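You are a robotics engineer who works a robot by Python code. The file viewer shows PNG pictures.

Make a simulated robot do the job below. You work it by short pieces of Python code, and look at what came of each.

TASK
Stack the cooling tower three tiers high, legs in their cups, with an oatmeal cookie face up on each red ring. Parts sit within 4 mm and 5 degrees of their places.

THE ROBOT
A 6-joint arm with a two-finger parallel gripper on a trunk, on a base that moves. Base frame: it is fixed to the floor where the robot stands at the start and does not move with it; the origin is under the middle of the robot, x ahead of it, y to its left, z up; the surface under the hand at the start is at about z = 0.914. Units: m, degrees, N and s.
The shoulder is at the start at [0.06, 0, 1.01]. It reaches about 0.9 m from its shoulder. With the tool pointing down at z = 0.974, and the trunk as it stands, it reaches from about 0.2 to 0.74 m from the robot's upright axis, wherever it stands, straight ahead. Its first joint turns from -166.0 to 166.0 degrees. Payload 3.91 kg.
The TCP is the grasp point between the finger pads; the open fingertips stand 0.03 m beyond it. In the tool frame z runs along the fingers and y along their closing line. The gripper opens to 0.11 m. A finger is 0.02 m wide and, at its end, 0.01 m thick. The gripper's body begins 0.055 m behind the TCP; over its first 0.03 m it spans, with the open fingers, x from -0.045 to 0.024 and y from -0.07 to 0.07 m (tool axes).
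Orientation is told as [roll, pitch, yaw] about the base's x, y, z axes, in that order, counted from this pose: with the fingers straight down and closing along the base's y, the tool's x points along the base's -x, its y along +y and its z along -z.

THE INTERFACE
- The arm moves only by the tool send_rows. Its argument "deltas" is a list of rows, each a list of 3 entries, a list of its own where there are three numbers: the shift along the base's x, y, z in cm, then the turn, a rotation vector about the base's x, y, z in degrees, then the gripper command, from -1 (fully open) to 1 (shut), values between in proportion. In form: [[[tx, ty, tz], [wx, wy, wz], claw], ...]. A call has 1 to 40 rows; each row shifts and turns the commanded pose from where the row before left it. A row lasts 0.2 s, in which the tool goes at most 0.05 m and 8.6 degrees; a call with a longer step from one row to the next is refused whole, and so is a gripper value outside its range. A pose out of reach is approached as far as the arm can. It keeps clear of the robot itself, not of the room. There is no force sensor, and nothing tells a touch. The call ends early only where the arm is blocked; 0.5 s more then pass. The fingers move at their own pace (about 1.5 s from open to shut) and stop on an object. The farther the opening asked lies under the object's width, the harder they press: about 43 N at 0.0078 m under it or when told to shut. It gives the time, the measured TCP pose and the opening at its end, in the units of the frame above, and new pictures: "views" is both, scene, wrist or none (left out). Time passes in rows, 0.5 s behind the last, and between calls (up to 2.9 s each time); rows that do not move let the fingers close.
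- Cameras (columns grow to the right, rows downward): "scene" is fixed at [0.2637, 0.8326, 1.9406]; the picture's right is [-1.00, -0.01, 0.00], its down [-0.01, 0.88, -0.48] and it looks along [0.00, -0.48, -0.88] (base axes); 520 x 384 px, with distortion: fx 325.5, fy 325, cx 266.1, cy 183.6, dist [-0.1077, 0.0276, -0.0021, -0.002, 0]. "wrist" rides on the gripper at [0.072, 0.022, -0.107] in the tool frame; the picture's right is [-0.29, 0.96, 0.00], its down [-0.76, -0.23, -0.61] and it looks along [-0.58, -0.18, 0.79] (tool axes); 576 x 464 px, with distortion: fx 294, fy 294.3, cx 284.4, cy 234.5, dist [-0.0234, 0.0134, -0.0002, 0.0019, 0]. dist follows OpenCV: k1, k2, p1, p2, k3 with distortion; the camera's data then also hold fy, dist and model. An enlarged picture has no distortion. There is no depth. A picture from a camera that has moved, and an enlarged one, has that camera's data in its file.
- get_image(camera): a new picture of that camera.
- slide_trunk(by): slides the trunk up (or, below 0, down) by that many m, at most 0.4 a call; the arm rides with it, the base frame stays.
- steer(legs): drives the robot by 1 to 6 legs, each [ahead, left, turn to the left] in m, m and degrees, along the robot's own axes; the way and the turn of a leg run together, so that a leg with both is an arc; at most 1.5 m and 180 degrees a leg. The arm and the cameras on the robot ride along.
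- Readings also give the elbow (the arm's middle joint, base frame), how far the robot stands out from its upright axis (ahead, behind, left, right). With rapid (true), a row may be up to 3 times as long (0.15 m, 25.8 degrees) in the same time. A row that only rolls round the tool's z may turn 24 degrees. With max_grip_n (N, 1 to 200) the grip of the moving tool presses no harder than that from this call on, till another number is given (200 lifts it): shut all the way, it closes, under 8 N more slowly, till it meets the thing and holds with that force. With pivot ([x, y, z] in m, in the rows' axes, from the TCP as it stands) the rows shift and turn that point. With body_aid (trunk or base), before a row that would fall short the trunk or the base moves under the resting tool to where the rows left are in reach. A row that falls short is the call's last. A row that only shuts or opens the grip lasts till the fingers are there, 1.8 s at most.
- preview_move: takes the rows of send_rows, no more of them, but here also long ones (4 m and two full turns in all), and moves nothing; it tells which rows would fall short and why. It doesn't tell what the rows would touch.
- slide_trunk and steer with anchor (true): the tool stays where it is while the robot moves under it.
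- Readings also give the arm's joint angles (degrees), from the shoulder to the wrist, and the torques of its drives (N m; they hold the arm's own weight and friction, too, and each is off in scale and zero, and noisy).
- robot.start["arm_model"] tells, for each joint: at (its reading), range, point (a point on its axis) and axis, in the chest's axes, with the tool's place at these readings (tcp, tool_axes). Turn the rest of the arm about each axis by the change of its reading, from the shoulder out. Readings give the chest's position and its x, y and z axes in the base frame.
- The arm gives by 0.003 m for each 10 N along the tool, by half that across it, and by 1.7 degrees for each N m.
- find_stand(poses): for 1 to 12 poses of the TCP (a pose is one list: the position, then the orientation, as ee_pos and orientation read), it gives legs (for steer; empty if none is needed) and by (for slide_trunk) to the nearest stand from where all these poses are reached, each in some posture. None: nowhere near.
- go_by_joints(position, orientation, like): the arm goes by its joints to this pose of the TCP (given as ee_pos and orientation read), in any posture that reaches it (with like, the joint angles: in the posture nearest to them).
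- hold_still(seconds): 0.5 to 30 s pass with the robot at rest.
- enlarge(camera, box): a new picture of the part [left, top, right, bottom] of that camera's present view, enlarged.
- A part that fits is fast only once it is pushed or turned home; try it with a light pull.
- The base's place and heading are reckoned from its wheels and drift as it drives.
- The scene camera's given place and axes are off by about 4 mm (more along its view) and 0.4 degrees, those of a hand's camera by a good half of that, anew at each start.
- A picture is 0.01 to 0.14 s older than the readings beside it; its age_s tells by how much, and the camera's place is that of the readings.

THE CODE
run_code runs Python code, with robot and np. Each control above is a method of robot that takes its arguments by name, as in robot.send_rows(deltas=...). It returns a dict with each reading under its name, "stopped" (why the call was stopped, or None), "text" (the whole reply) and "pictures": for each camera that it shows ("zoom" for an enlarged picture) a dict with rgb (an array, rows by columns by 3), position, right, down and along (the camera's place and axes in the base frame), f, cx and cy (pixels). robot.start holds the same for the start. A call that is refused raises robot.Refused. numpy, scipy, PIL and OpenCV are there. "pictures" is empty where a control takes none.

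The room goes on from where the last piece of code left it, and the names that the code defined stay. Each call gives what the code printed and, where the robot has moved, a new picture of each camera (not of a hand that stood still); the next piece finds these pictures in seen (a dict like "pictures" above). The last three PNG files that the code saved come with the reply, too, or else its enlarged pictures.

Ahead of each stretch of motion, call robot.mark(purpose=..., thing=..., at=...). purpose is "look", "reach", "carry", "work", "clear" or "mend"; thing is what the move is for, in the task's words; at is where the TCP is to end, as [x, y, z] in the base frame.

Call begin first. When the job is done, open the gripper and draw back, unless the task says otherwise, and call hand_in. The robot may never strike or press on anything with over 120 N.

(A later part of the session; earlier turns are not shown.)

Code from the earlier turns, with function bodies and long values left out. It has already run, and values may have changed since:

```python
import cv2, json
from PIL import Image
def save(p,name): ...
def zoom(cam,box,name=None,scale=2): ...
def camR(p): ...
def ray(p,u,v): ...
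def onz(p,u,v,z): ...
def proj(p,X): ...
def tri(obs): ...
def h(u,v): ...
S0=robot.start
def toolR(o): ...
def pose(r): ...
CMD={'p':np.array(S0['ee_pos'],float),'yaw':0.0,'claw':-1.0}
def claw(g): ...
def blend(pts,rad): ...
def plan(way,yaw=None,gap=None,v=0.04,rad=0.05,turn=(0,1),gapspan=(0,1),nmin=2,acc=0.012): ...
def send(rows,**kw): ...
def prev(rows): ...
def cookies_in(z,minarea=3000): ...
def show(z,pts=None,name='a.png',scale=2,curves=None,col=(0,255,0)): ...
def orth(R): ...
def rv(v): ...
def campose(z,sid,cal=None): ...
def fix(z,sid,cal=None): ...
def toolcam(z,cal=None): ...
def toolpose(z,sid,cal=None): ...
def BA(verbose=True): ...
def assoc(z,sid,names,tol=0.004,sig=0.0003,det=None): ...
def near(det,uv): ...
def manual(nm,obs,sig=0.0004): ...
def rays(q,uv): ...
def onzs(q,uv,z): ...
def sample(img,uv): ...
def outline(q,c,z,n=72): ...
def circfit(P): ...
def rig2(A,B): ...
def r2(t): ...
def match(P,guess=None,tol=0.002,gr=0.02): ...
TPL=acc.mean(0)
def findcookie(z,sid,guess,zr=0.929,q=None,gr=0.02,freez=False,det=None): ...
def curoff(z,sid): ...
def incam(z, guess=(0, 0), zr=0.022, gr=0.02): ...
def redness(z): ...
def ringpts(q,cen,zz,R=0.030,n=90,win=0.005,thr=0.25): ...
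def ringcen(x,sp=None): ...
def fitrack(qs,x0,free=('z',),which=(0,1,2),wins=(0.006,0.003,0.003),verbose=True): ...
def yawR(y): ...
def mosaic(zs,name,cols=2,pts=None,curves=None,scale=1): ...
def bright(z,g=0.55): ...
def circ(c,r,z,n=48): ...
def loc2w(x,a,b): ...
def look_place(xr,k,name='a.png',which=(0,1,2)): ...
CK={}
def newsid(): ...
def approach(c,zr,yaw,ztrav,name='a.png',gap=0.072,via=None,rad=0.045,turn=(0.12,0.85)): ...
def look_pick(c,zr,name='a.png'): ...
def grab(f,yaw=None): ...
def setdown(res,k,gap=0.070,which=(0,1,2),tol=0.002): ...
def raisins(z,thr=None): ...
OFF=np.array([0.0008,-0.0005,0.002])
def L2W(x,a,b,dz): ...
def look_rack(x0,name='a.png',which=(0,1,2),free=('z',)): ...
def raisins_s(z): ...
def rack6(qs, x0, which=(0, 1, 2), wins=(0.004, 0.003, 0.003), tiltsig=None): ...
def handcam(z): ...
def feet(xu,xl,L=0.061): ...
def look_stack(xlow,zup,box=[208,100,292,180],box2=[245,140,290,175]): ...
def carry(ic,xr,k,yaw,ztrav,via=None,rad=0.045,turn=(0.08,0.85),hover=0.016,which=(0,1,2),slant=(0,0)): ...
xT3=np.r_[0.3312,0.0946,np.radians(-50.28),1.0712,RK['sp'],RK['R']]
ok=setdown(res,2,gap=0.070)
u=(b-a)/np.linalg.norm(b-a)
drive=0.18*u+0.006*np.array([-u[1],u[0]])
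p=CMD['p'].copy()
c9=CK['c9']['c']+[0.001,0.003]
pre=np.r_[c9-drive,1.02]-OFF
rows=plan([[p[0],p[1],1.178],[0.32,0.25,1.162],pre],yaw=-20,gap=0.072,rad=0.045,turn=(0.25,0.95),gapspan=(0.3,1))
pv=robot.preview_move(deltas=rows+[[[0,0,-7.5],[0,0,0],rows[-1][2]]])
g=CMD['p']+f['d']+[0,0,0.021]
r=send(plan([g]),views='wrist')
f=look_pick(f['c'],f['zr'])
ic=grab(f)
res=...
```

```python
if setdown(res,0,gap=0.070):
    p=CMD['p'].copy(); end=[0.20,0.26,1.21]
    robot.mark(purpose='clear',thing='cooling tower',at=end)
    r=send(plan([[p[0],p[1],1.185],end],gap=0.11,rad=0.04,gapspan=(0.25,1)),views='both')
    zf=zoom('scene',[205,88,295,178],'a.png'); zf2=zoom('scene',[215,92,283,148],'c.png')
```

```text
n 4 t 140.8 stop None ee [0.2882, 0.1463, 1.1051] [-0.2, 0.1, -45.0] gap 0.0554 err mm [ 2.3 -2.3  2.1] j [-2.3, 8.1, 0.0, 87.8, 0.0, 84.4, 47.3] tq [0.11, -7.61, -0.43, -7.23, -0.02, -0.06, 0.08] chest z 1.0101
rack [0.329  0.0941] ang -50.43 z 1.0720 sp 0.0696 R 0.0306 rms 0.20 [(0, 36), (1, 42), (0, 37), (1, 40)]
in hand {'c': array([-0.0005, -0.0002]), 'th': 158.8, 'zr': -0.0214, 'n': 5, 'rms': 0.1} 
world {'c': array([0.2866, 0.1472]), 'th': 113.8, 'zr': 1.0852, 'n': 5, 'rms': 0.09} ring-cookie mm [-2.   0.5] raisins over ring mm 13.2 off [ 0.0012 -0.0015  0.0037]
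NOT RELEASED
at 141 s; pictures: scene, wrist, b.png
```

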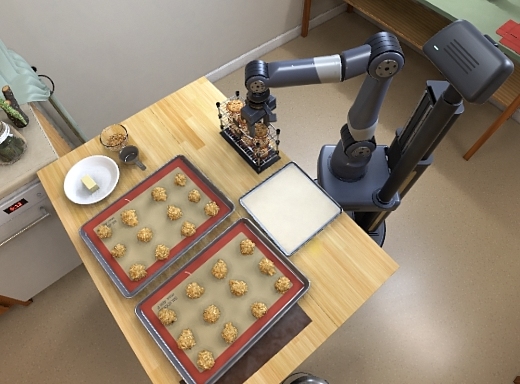

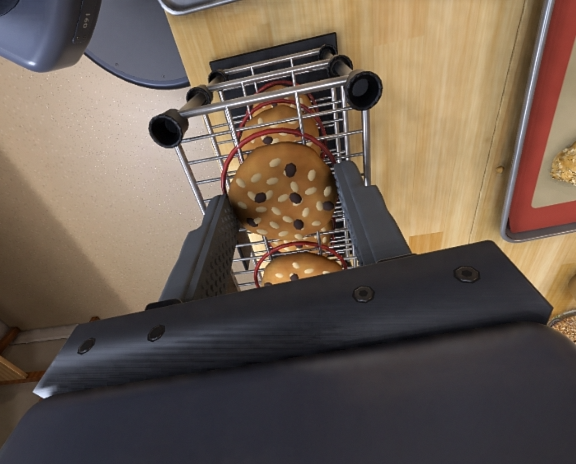

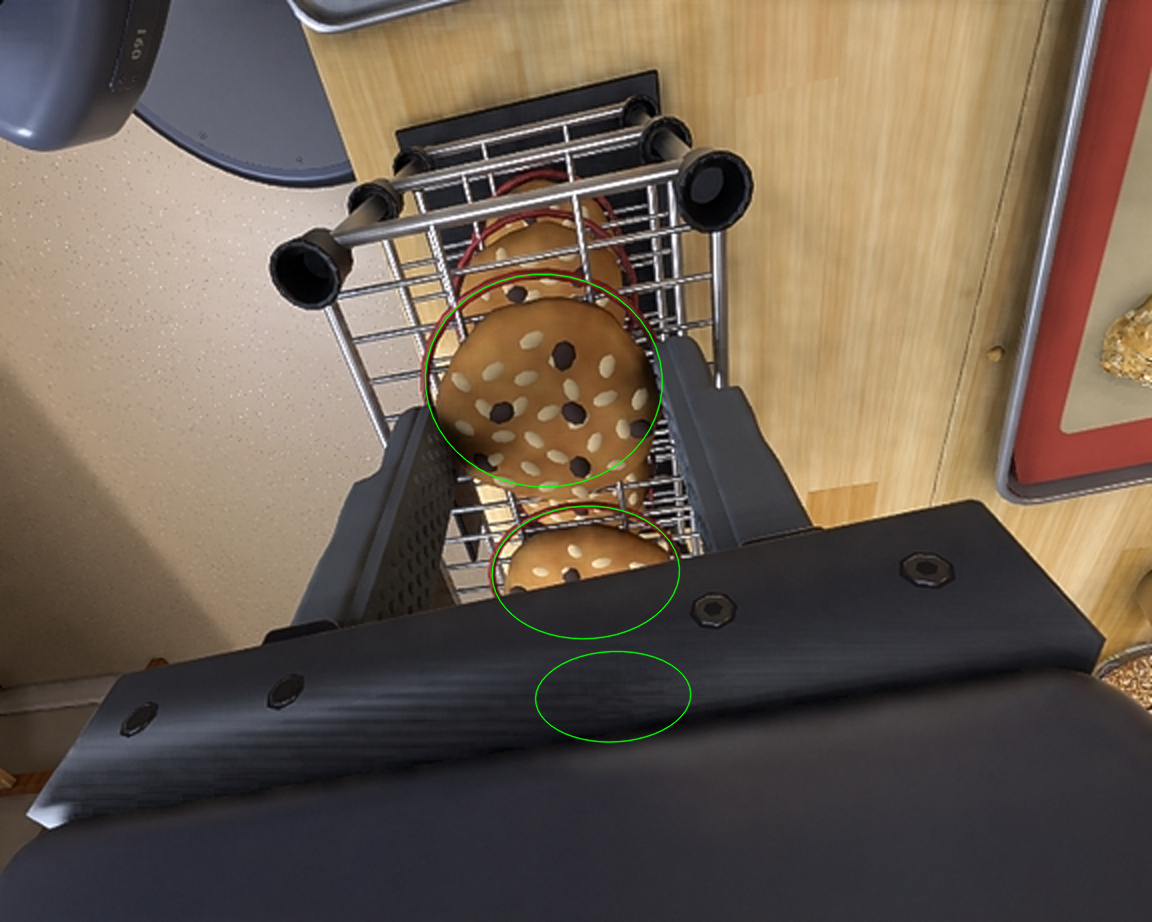

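```python
r=send([[[-0.16,0.04,-0.06],[0,0,0],1.0],[[0,0,-0.11],[0,0,0],1.0]],views='wrist')
c,x,zc,sid=look_place(xT3,0,name='b.png')
if np.linalg.norm(ringcen(x)[0]-c['c'])<0.0022 and c['zr']-x[3]<0.0135:
    p=CMD['p'].copy(); end=[0.20,0.26,1.21]
    robot.mark(purpose='clear',thing='oatmeal cookie',at=end)
    r=send([[[0,0,0],[0,0,0],claw(0.070)]],views='wrist'); look_place(x,0,name='b.png')
    r=send(plan([[p[0],p[1],1.185],end],gap=0.11,rad=0.04,gapspan=(0.25,1)),views='both')
    zf=zoom('scene',[205,88,295,178],'a.png'); zf2=zoom('scene',[215,92,283,148],'c.png')
```

```text
n 2 t 141.7 stop None ee [0.2845, 0.1487, 1.1036] [-0.3, 0.1, -45.0] gap 0.0554 err mm [ 0.2 -0.3  2.3] j [-2.6, 7.6, 0.0, 88.6, -0.1, 84.1, 47.6] tq [0.76, -8.02, -0.53, -6.67, 0.01, 0.16, 0.09] chest z 1.0102
rack [0.3311 0.095 ] ang -50.42 z 1.0728 sp 0.0696 R 0.0306 rms 0.30 [(0, 48), (1, 40), (0, 51), (1, 37)]
in hand {'c': array([-0.0006, -0.0002]), 'th': 158.6, 'zr': -0.0213, 'n': 5, 'rms': 0.07} 
world {'c': array([0.2855, 0.1494]), 'th': 113.8, 'zr': 1.084, 'n': 5, 'rms': 0.08} ring-cookie mm [ 1.3 -0.8] raisins over ring mm 11.2 off [0.0018 0.0002 0.0039]
n 1 t 142.2 stop None ee [0.2844, 0.1492, 1.1031] [0.0, -0.2, -44.9] gap 0.0701 err mm [0.1 0.2 1.8] j [-2.7, 7.4, 0.0, 88.9, -0.1, 83.5, 47.7] tq [0.35, -8.08, -0.28, -7.43, 0.06, -0.05, 0.06] chest z 1.0101
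rack [0.3306 0.0965] ang -50.42 z 1.0717 sp 0.0696 R 0.0306 rms 0.27 [(0, 56), (1, 39), (0, 58), (1, 35)]
in hand {'c': array([-0.0002, -0.0007]), 'th': 158.6, 'zr': -0.021, 'n': 6, 'rms': 0.06} 
world {'c': array([0.2848, 0.1508]), 'th': 113.6, 'zr': 1.083, 'n': 6, 'rms': 0.05} ring-cookie mm [ 1.5 -0.7] raisins over ring mm 11.3 off [0.0011 0.0022 0.0027]
n 9 t 144.4 stop None ee [0.1995, 0.2571, 1.2139] [-0.3, 0.0, -45.0] gap 0.11 err mm [-0.5 -2.9  3.9] j [-25.3, -1.9, 0.0, 78.9, -0.1, 103.2, 70.3] tq [0.77, -5.4, -0.19, -7.13, 0.09, 0.13, 0.1] chest z 1.0101
at 144 s; pictures: scene, wrist, b.png, a.png, c.png
```

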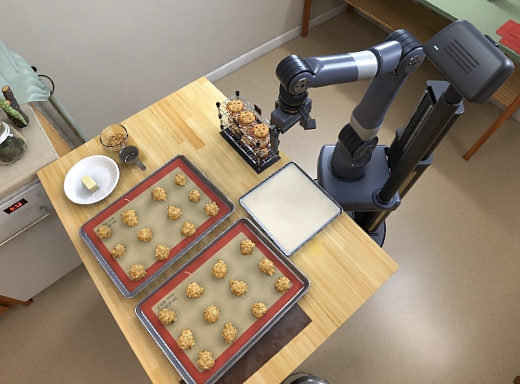

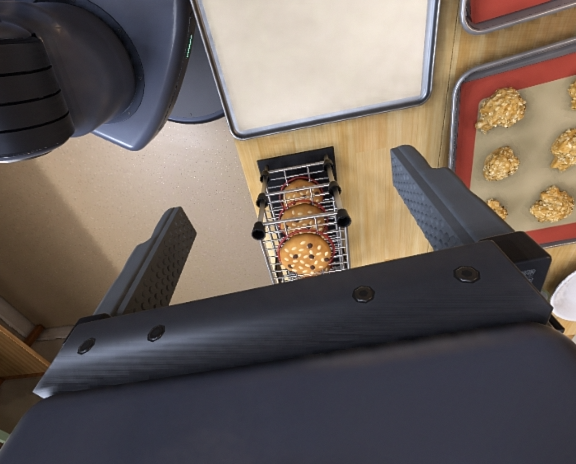

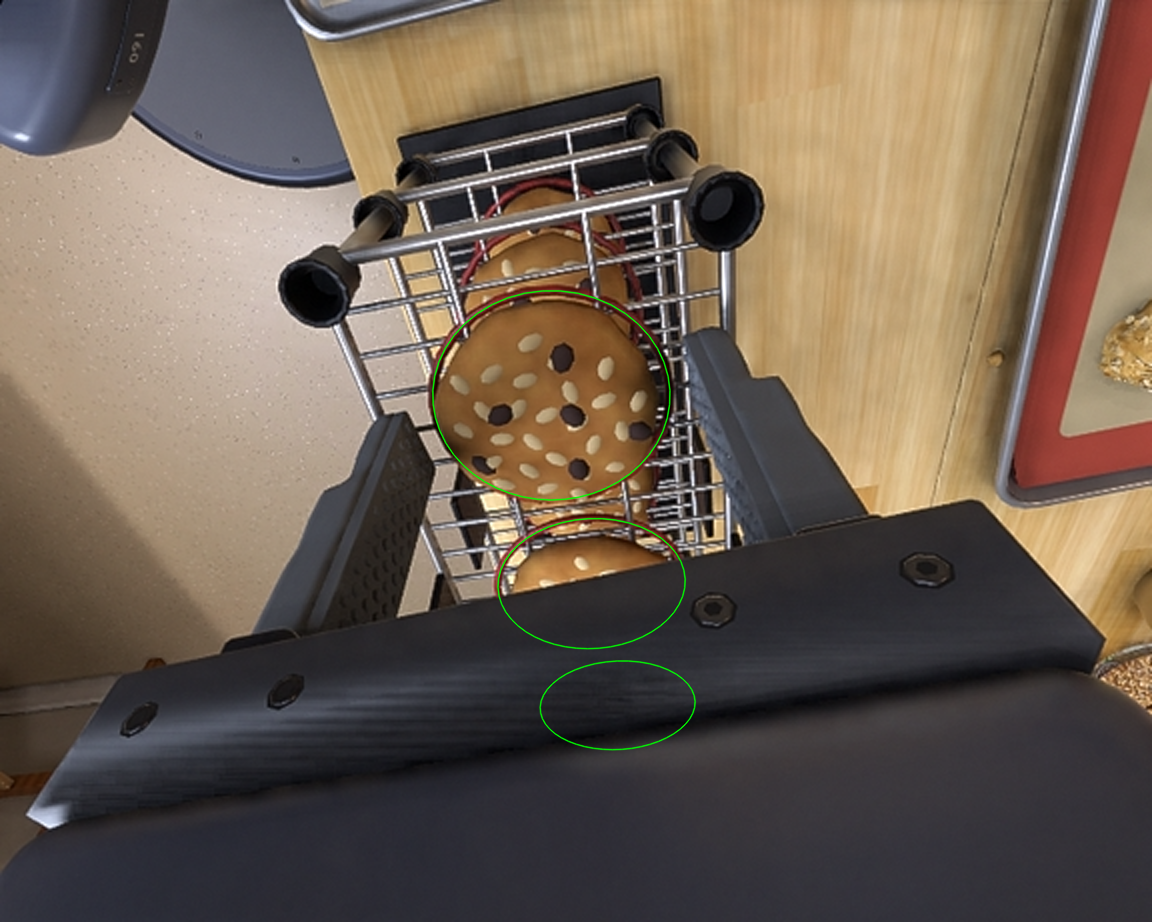

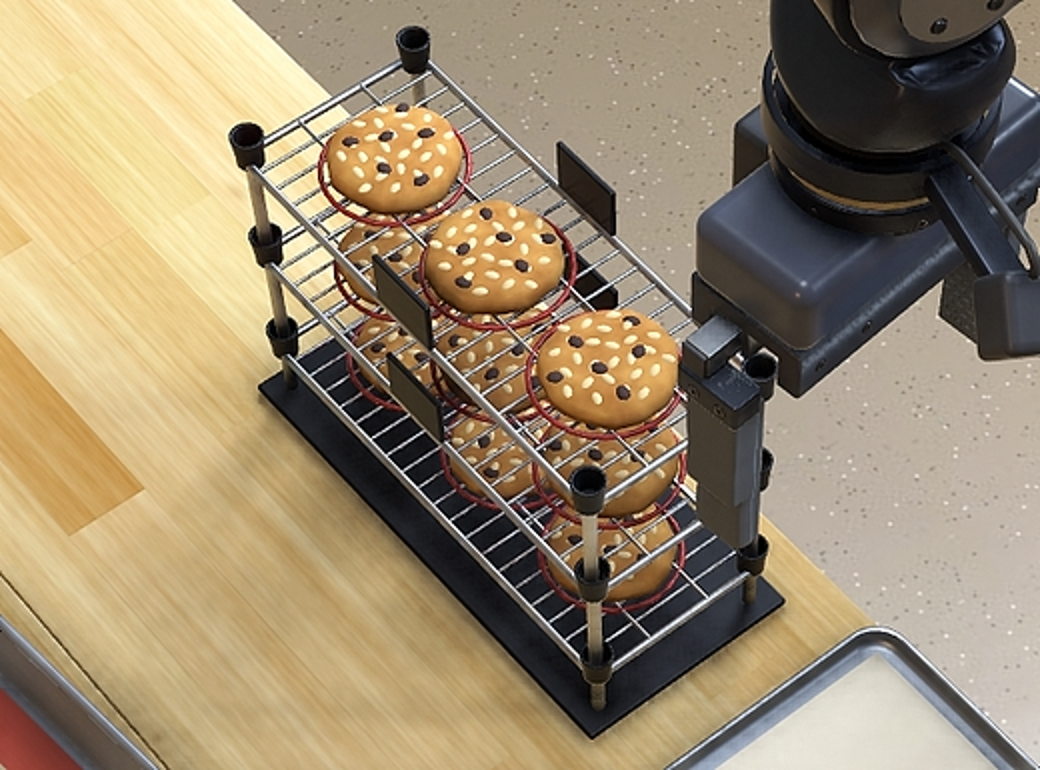

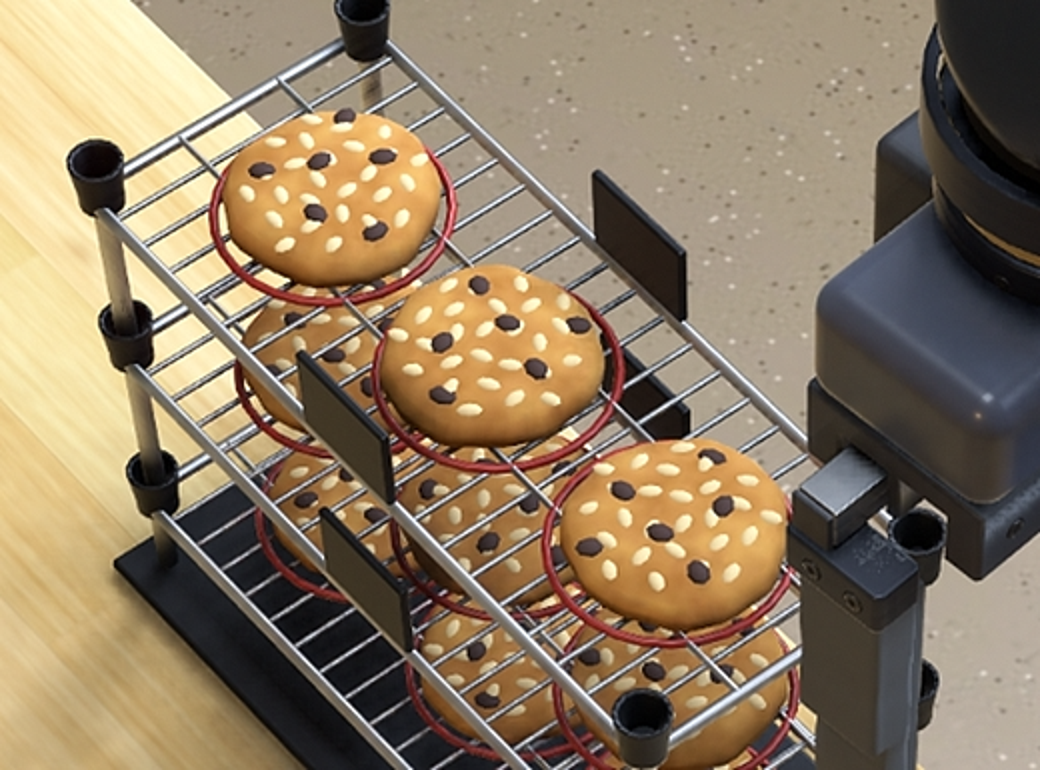

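```python
q=fix(zf2,'s'); x3=fitrack([q],[0.331,0.0957,np.radians(-50.3),1.0705],free=())
for k in range(3):
    c=findcookie(zf2,'s',ringcen(x3)[k],zr=x3[3]+0.0112,det=raisins_s(zf2),gr=0.008); print(k,c,np.round((c['c']-ringcen(x3)[k])*1000,1))
q=fix(zf,'s'); x2=fitrack([q],[0.3308,0.0951,np.radians(-50.2),1.0092],free=(),wins=(0.003,0.003)); x1=fitrack([q],[0.3307,0.0957,np.radians(-50.0),0.9483],free=(),wins=(0.003,0.003))
# where the raisins of the lower six cookies would be if each lay exactly on its ring's centre
def pred(q):
    P=[]
    for x_,ths in ((x1,(148.5,-64.0,23.7)),(x2,(83.7,-141.2,119.6))):
        for k,t in enumerate(ths): P.append(np.c_[TPL[:,:2]@yawR(t).T+ringcen(x_)[k],x_[3]+0.011+TPL[:,2]])
    return proj(q,np.vstack(P))
zf3=zoom('scene',[225,112,281,166]); show(zf3,pred(fix(zf3,'s')),'a.png',2)
zw=zoom('wrist',[235,135,375,295],'b.png')
now=robot.get_image(camera='scene')['pictures']['scene']['rgb']; a0=S0['pictures']['scene']['rgb']
Image.fromarray(cv2.resize(np.clip(cv2.absdiff(now,a0).astype(int)*3,0,255).astype(np.uint8),None,fx=2,fy=2)).save('c.png')
```

```text
rack [0.331  0.0954] ang -50.31 z 1.0705 sp 0.0696 R 0.0306 rms 0.33 [(0, 61), (1, 61), (2, 62)]
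0 {'c': array([0.285 , 0.1495]), 'th': 113.8, 'zr': 1.0817, 'n': 5, 'rms': 0.05} [-1.6  0.6]
1 {'c': array([0.3326, 0.0945]), 'th': -74.0, 'zr': 1.0817, 'n': 6, 'rms': 0.07} [ 1.6 -0.9]
2 {'c': array([0.3751, 0.0419]), 'th': -5.0, 'zr': 1.0817, 'n': 6, 'rms': 0.09} [-0.3  0.1]
rack [0.3309 0.0948] ang -50.18 z 1.0092 sp 0.0696 R 0.0306 rms 0.39 [(0, 44), (1, 27), (2, 25)]
rack [0.3308 0.0956] ang -50.04 z 0.9483 sp 0.0696 R 0.0306 rms 0.43 [(0, 50), (1, 24), (2, 18)]
at 144 s; pictures: a.png, b.png, c.png
```

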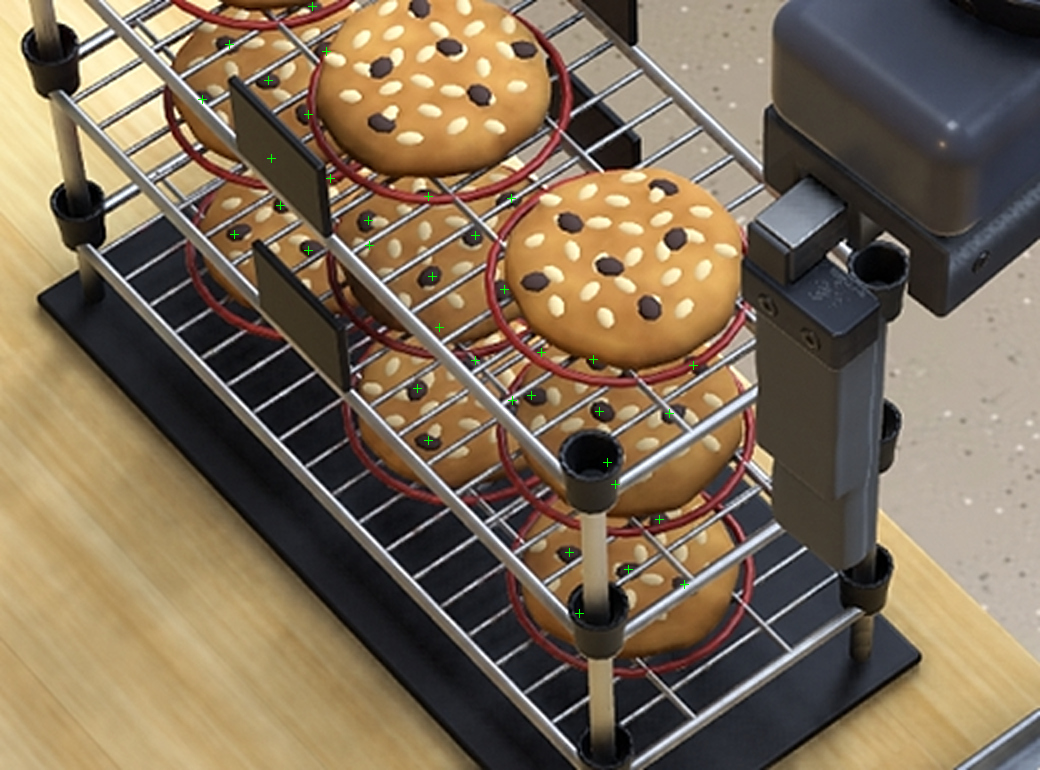

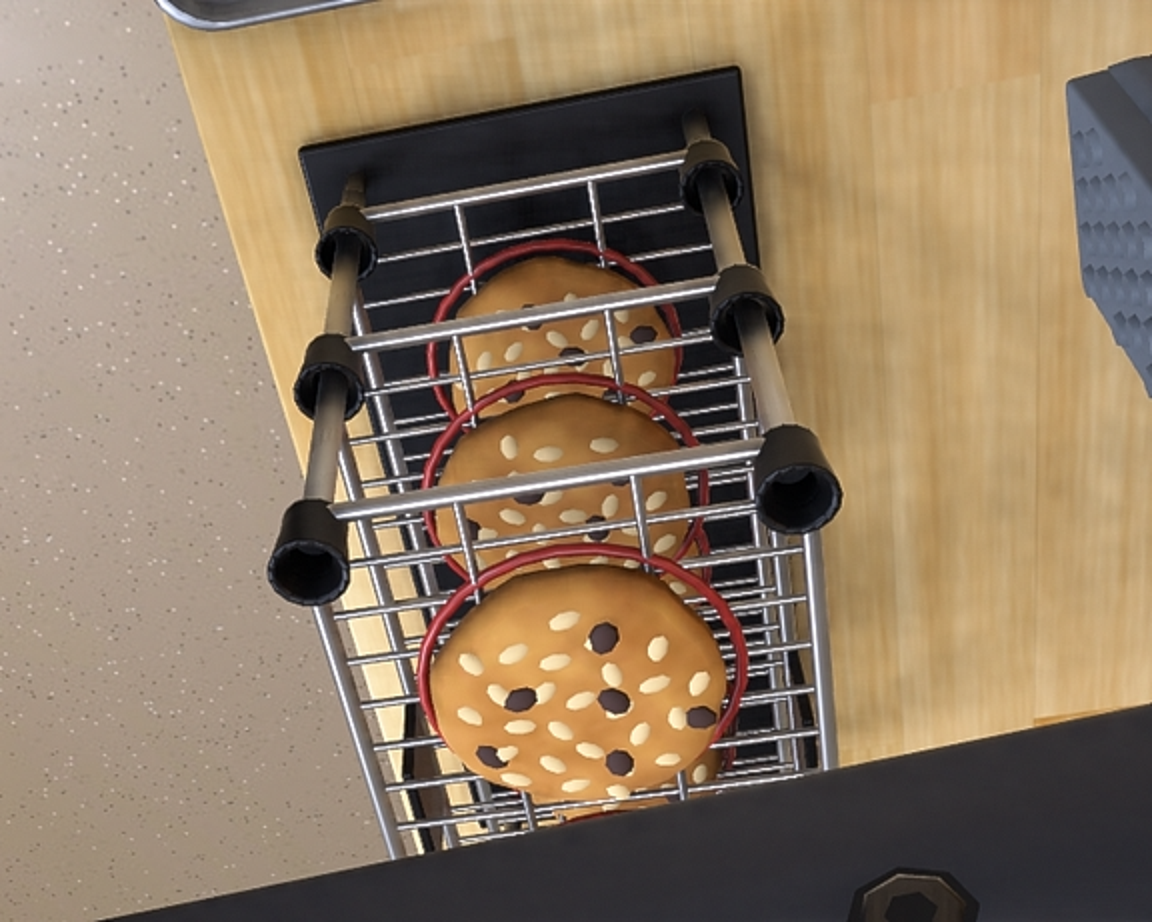

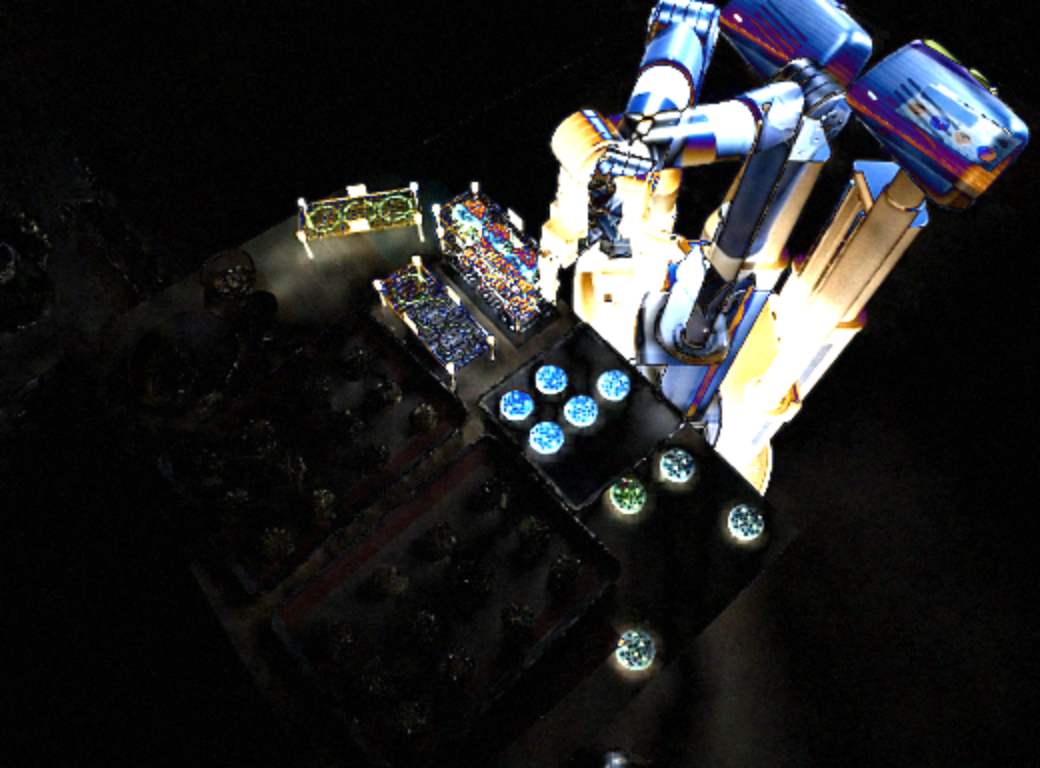

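Request:
hand_in()

```text
Handed in.
```

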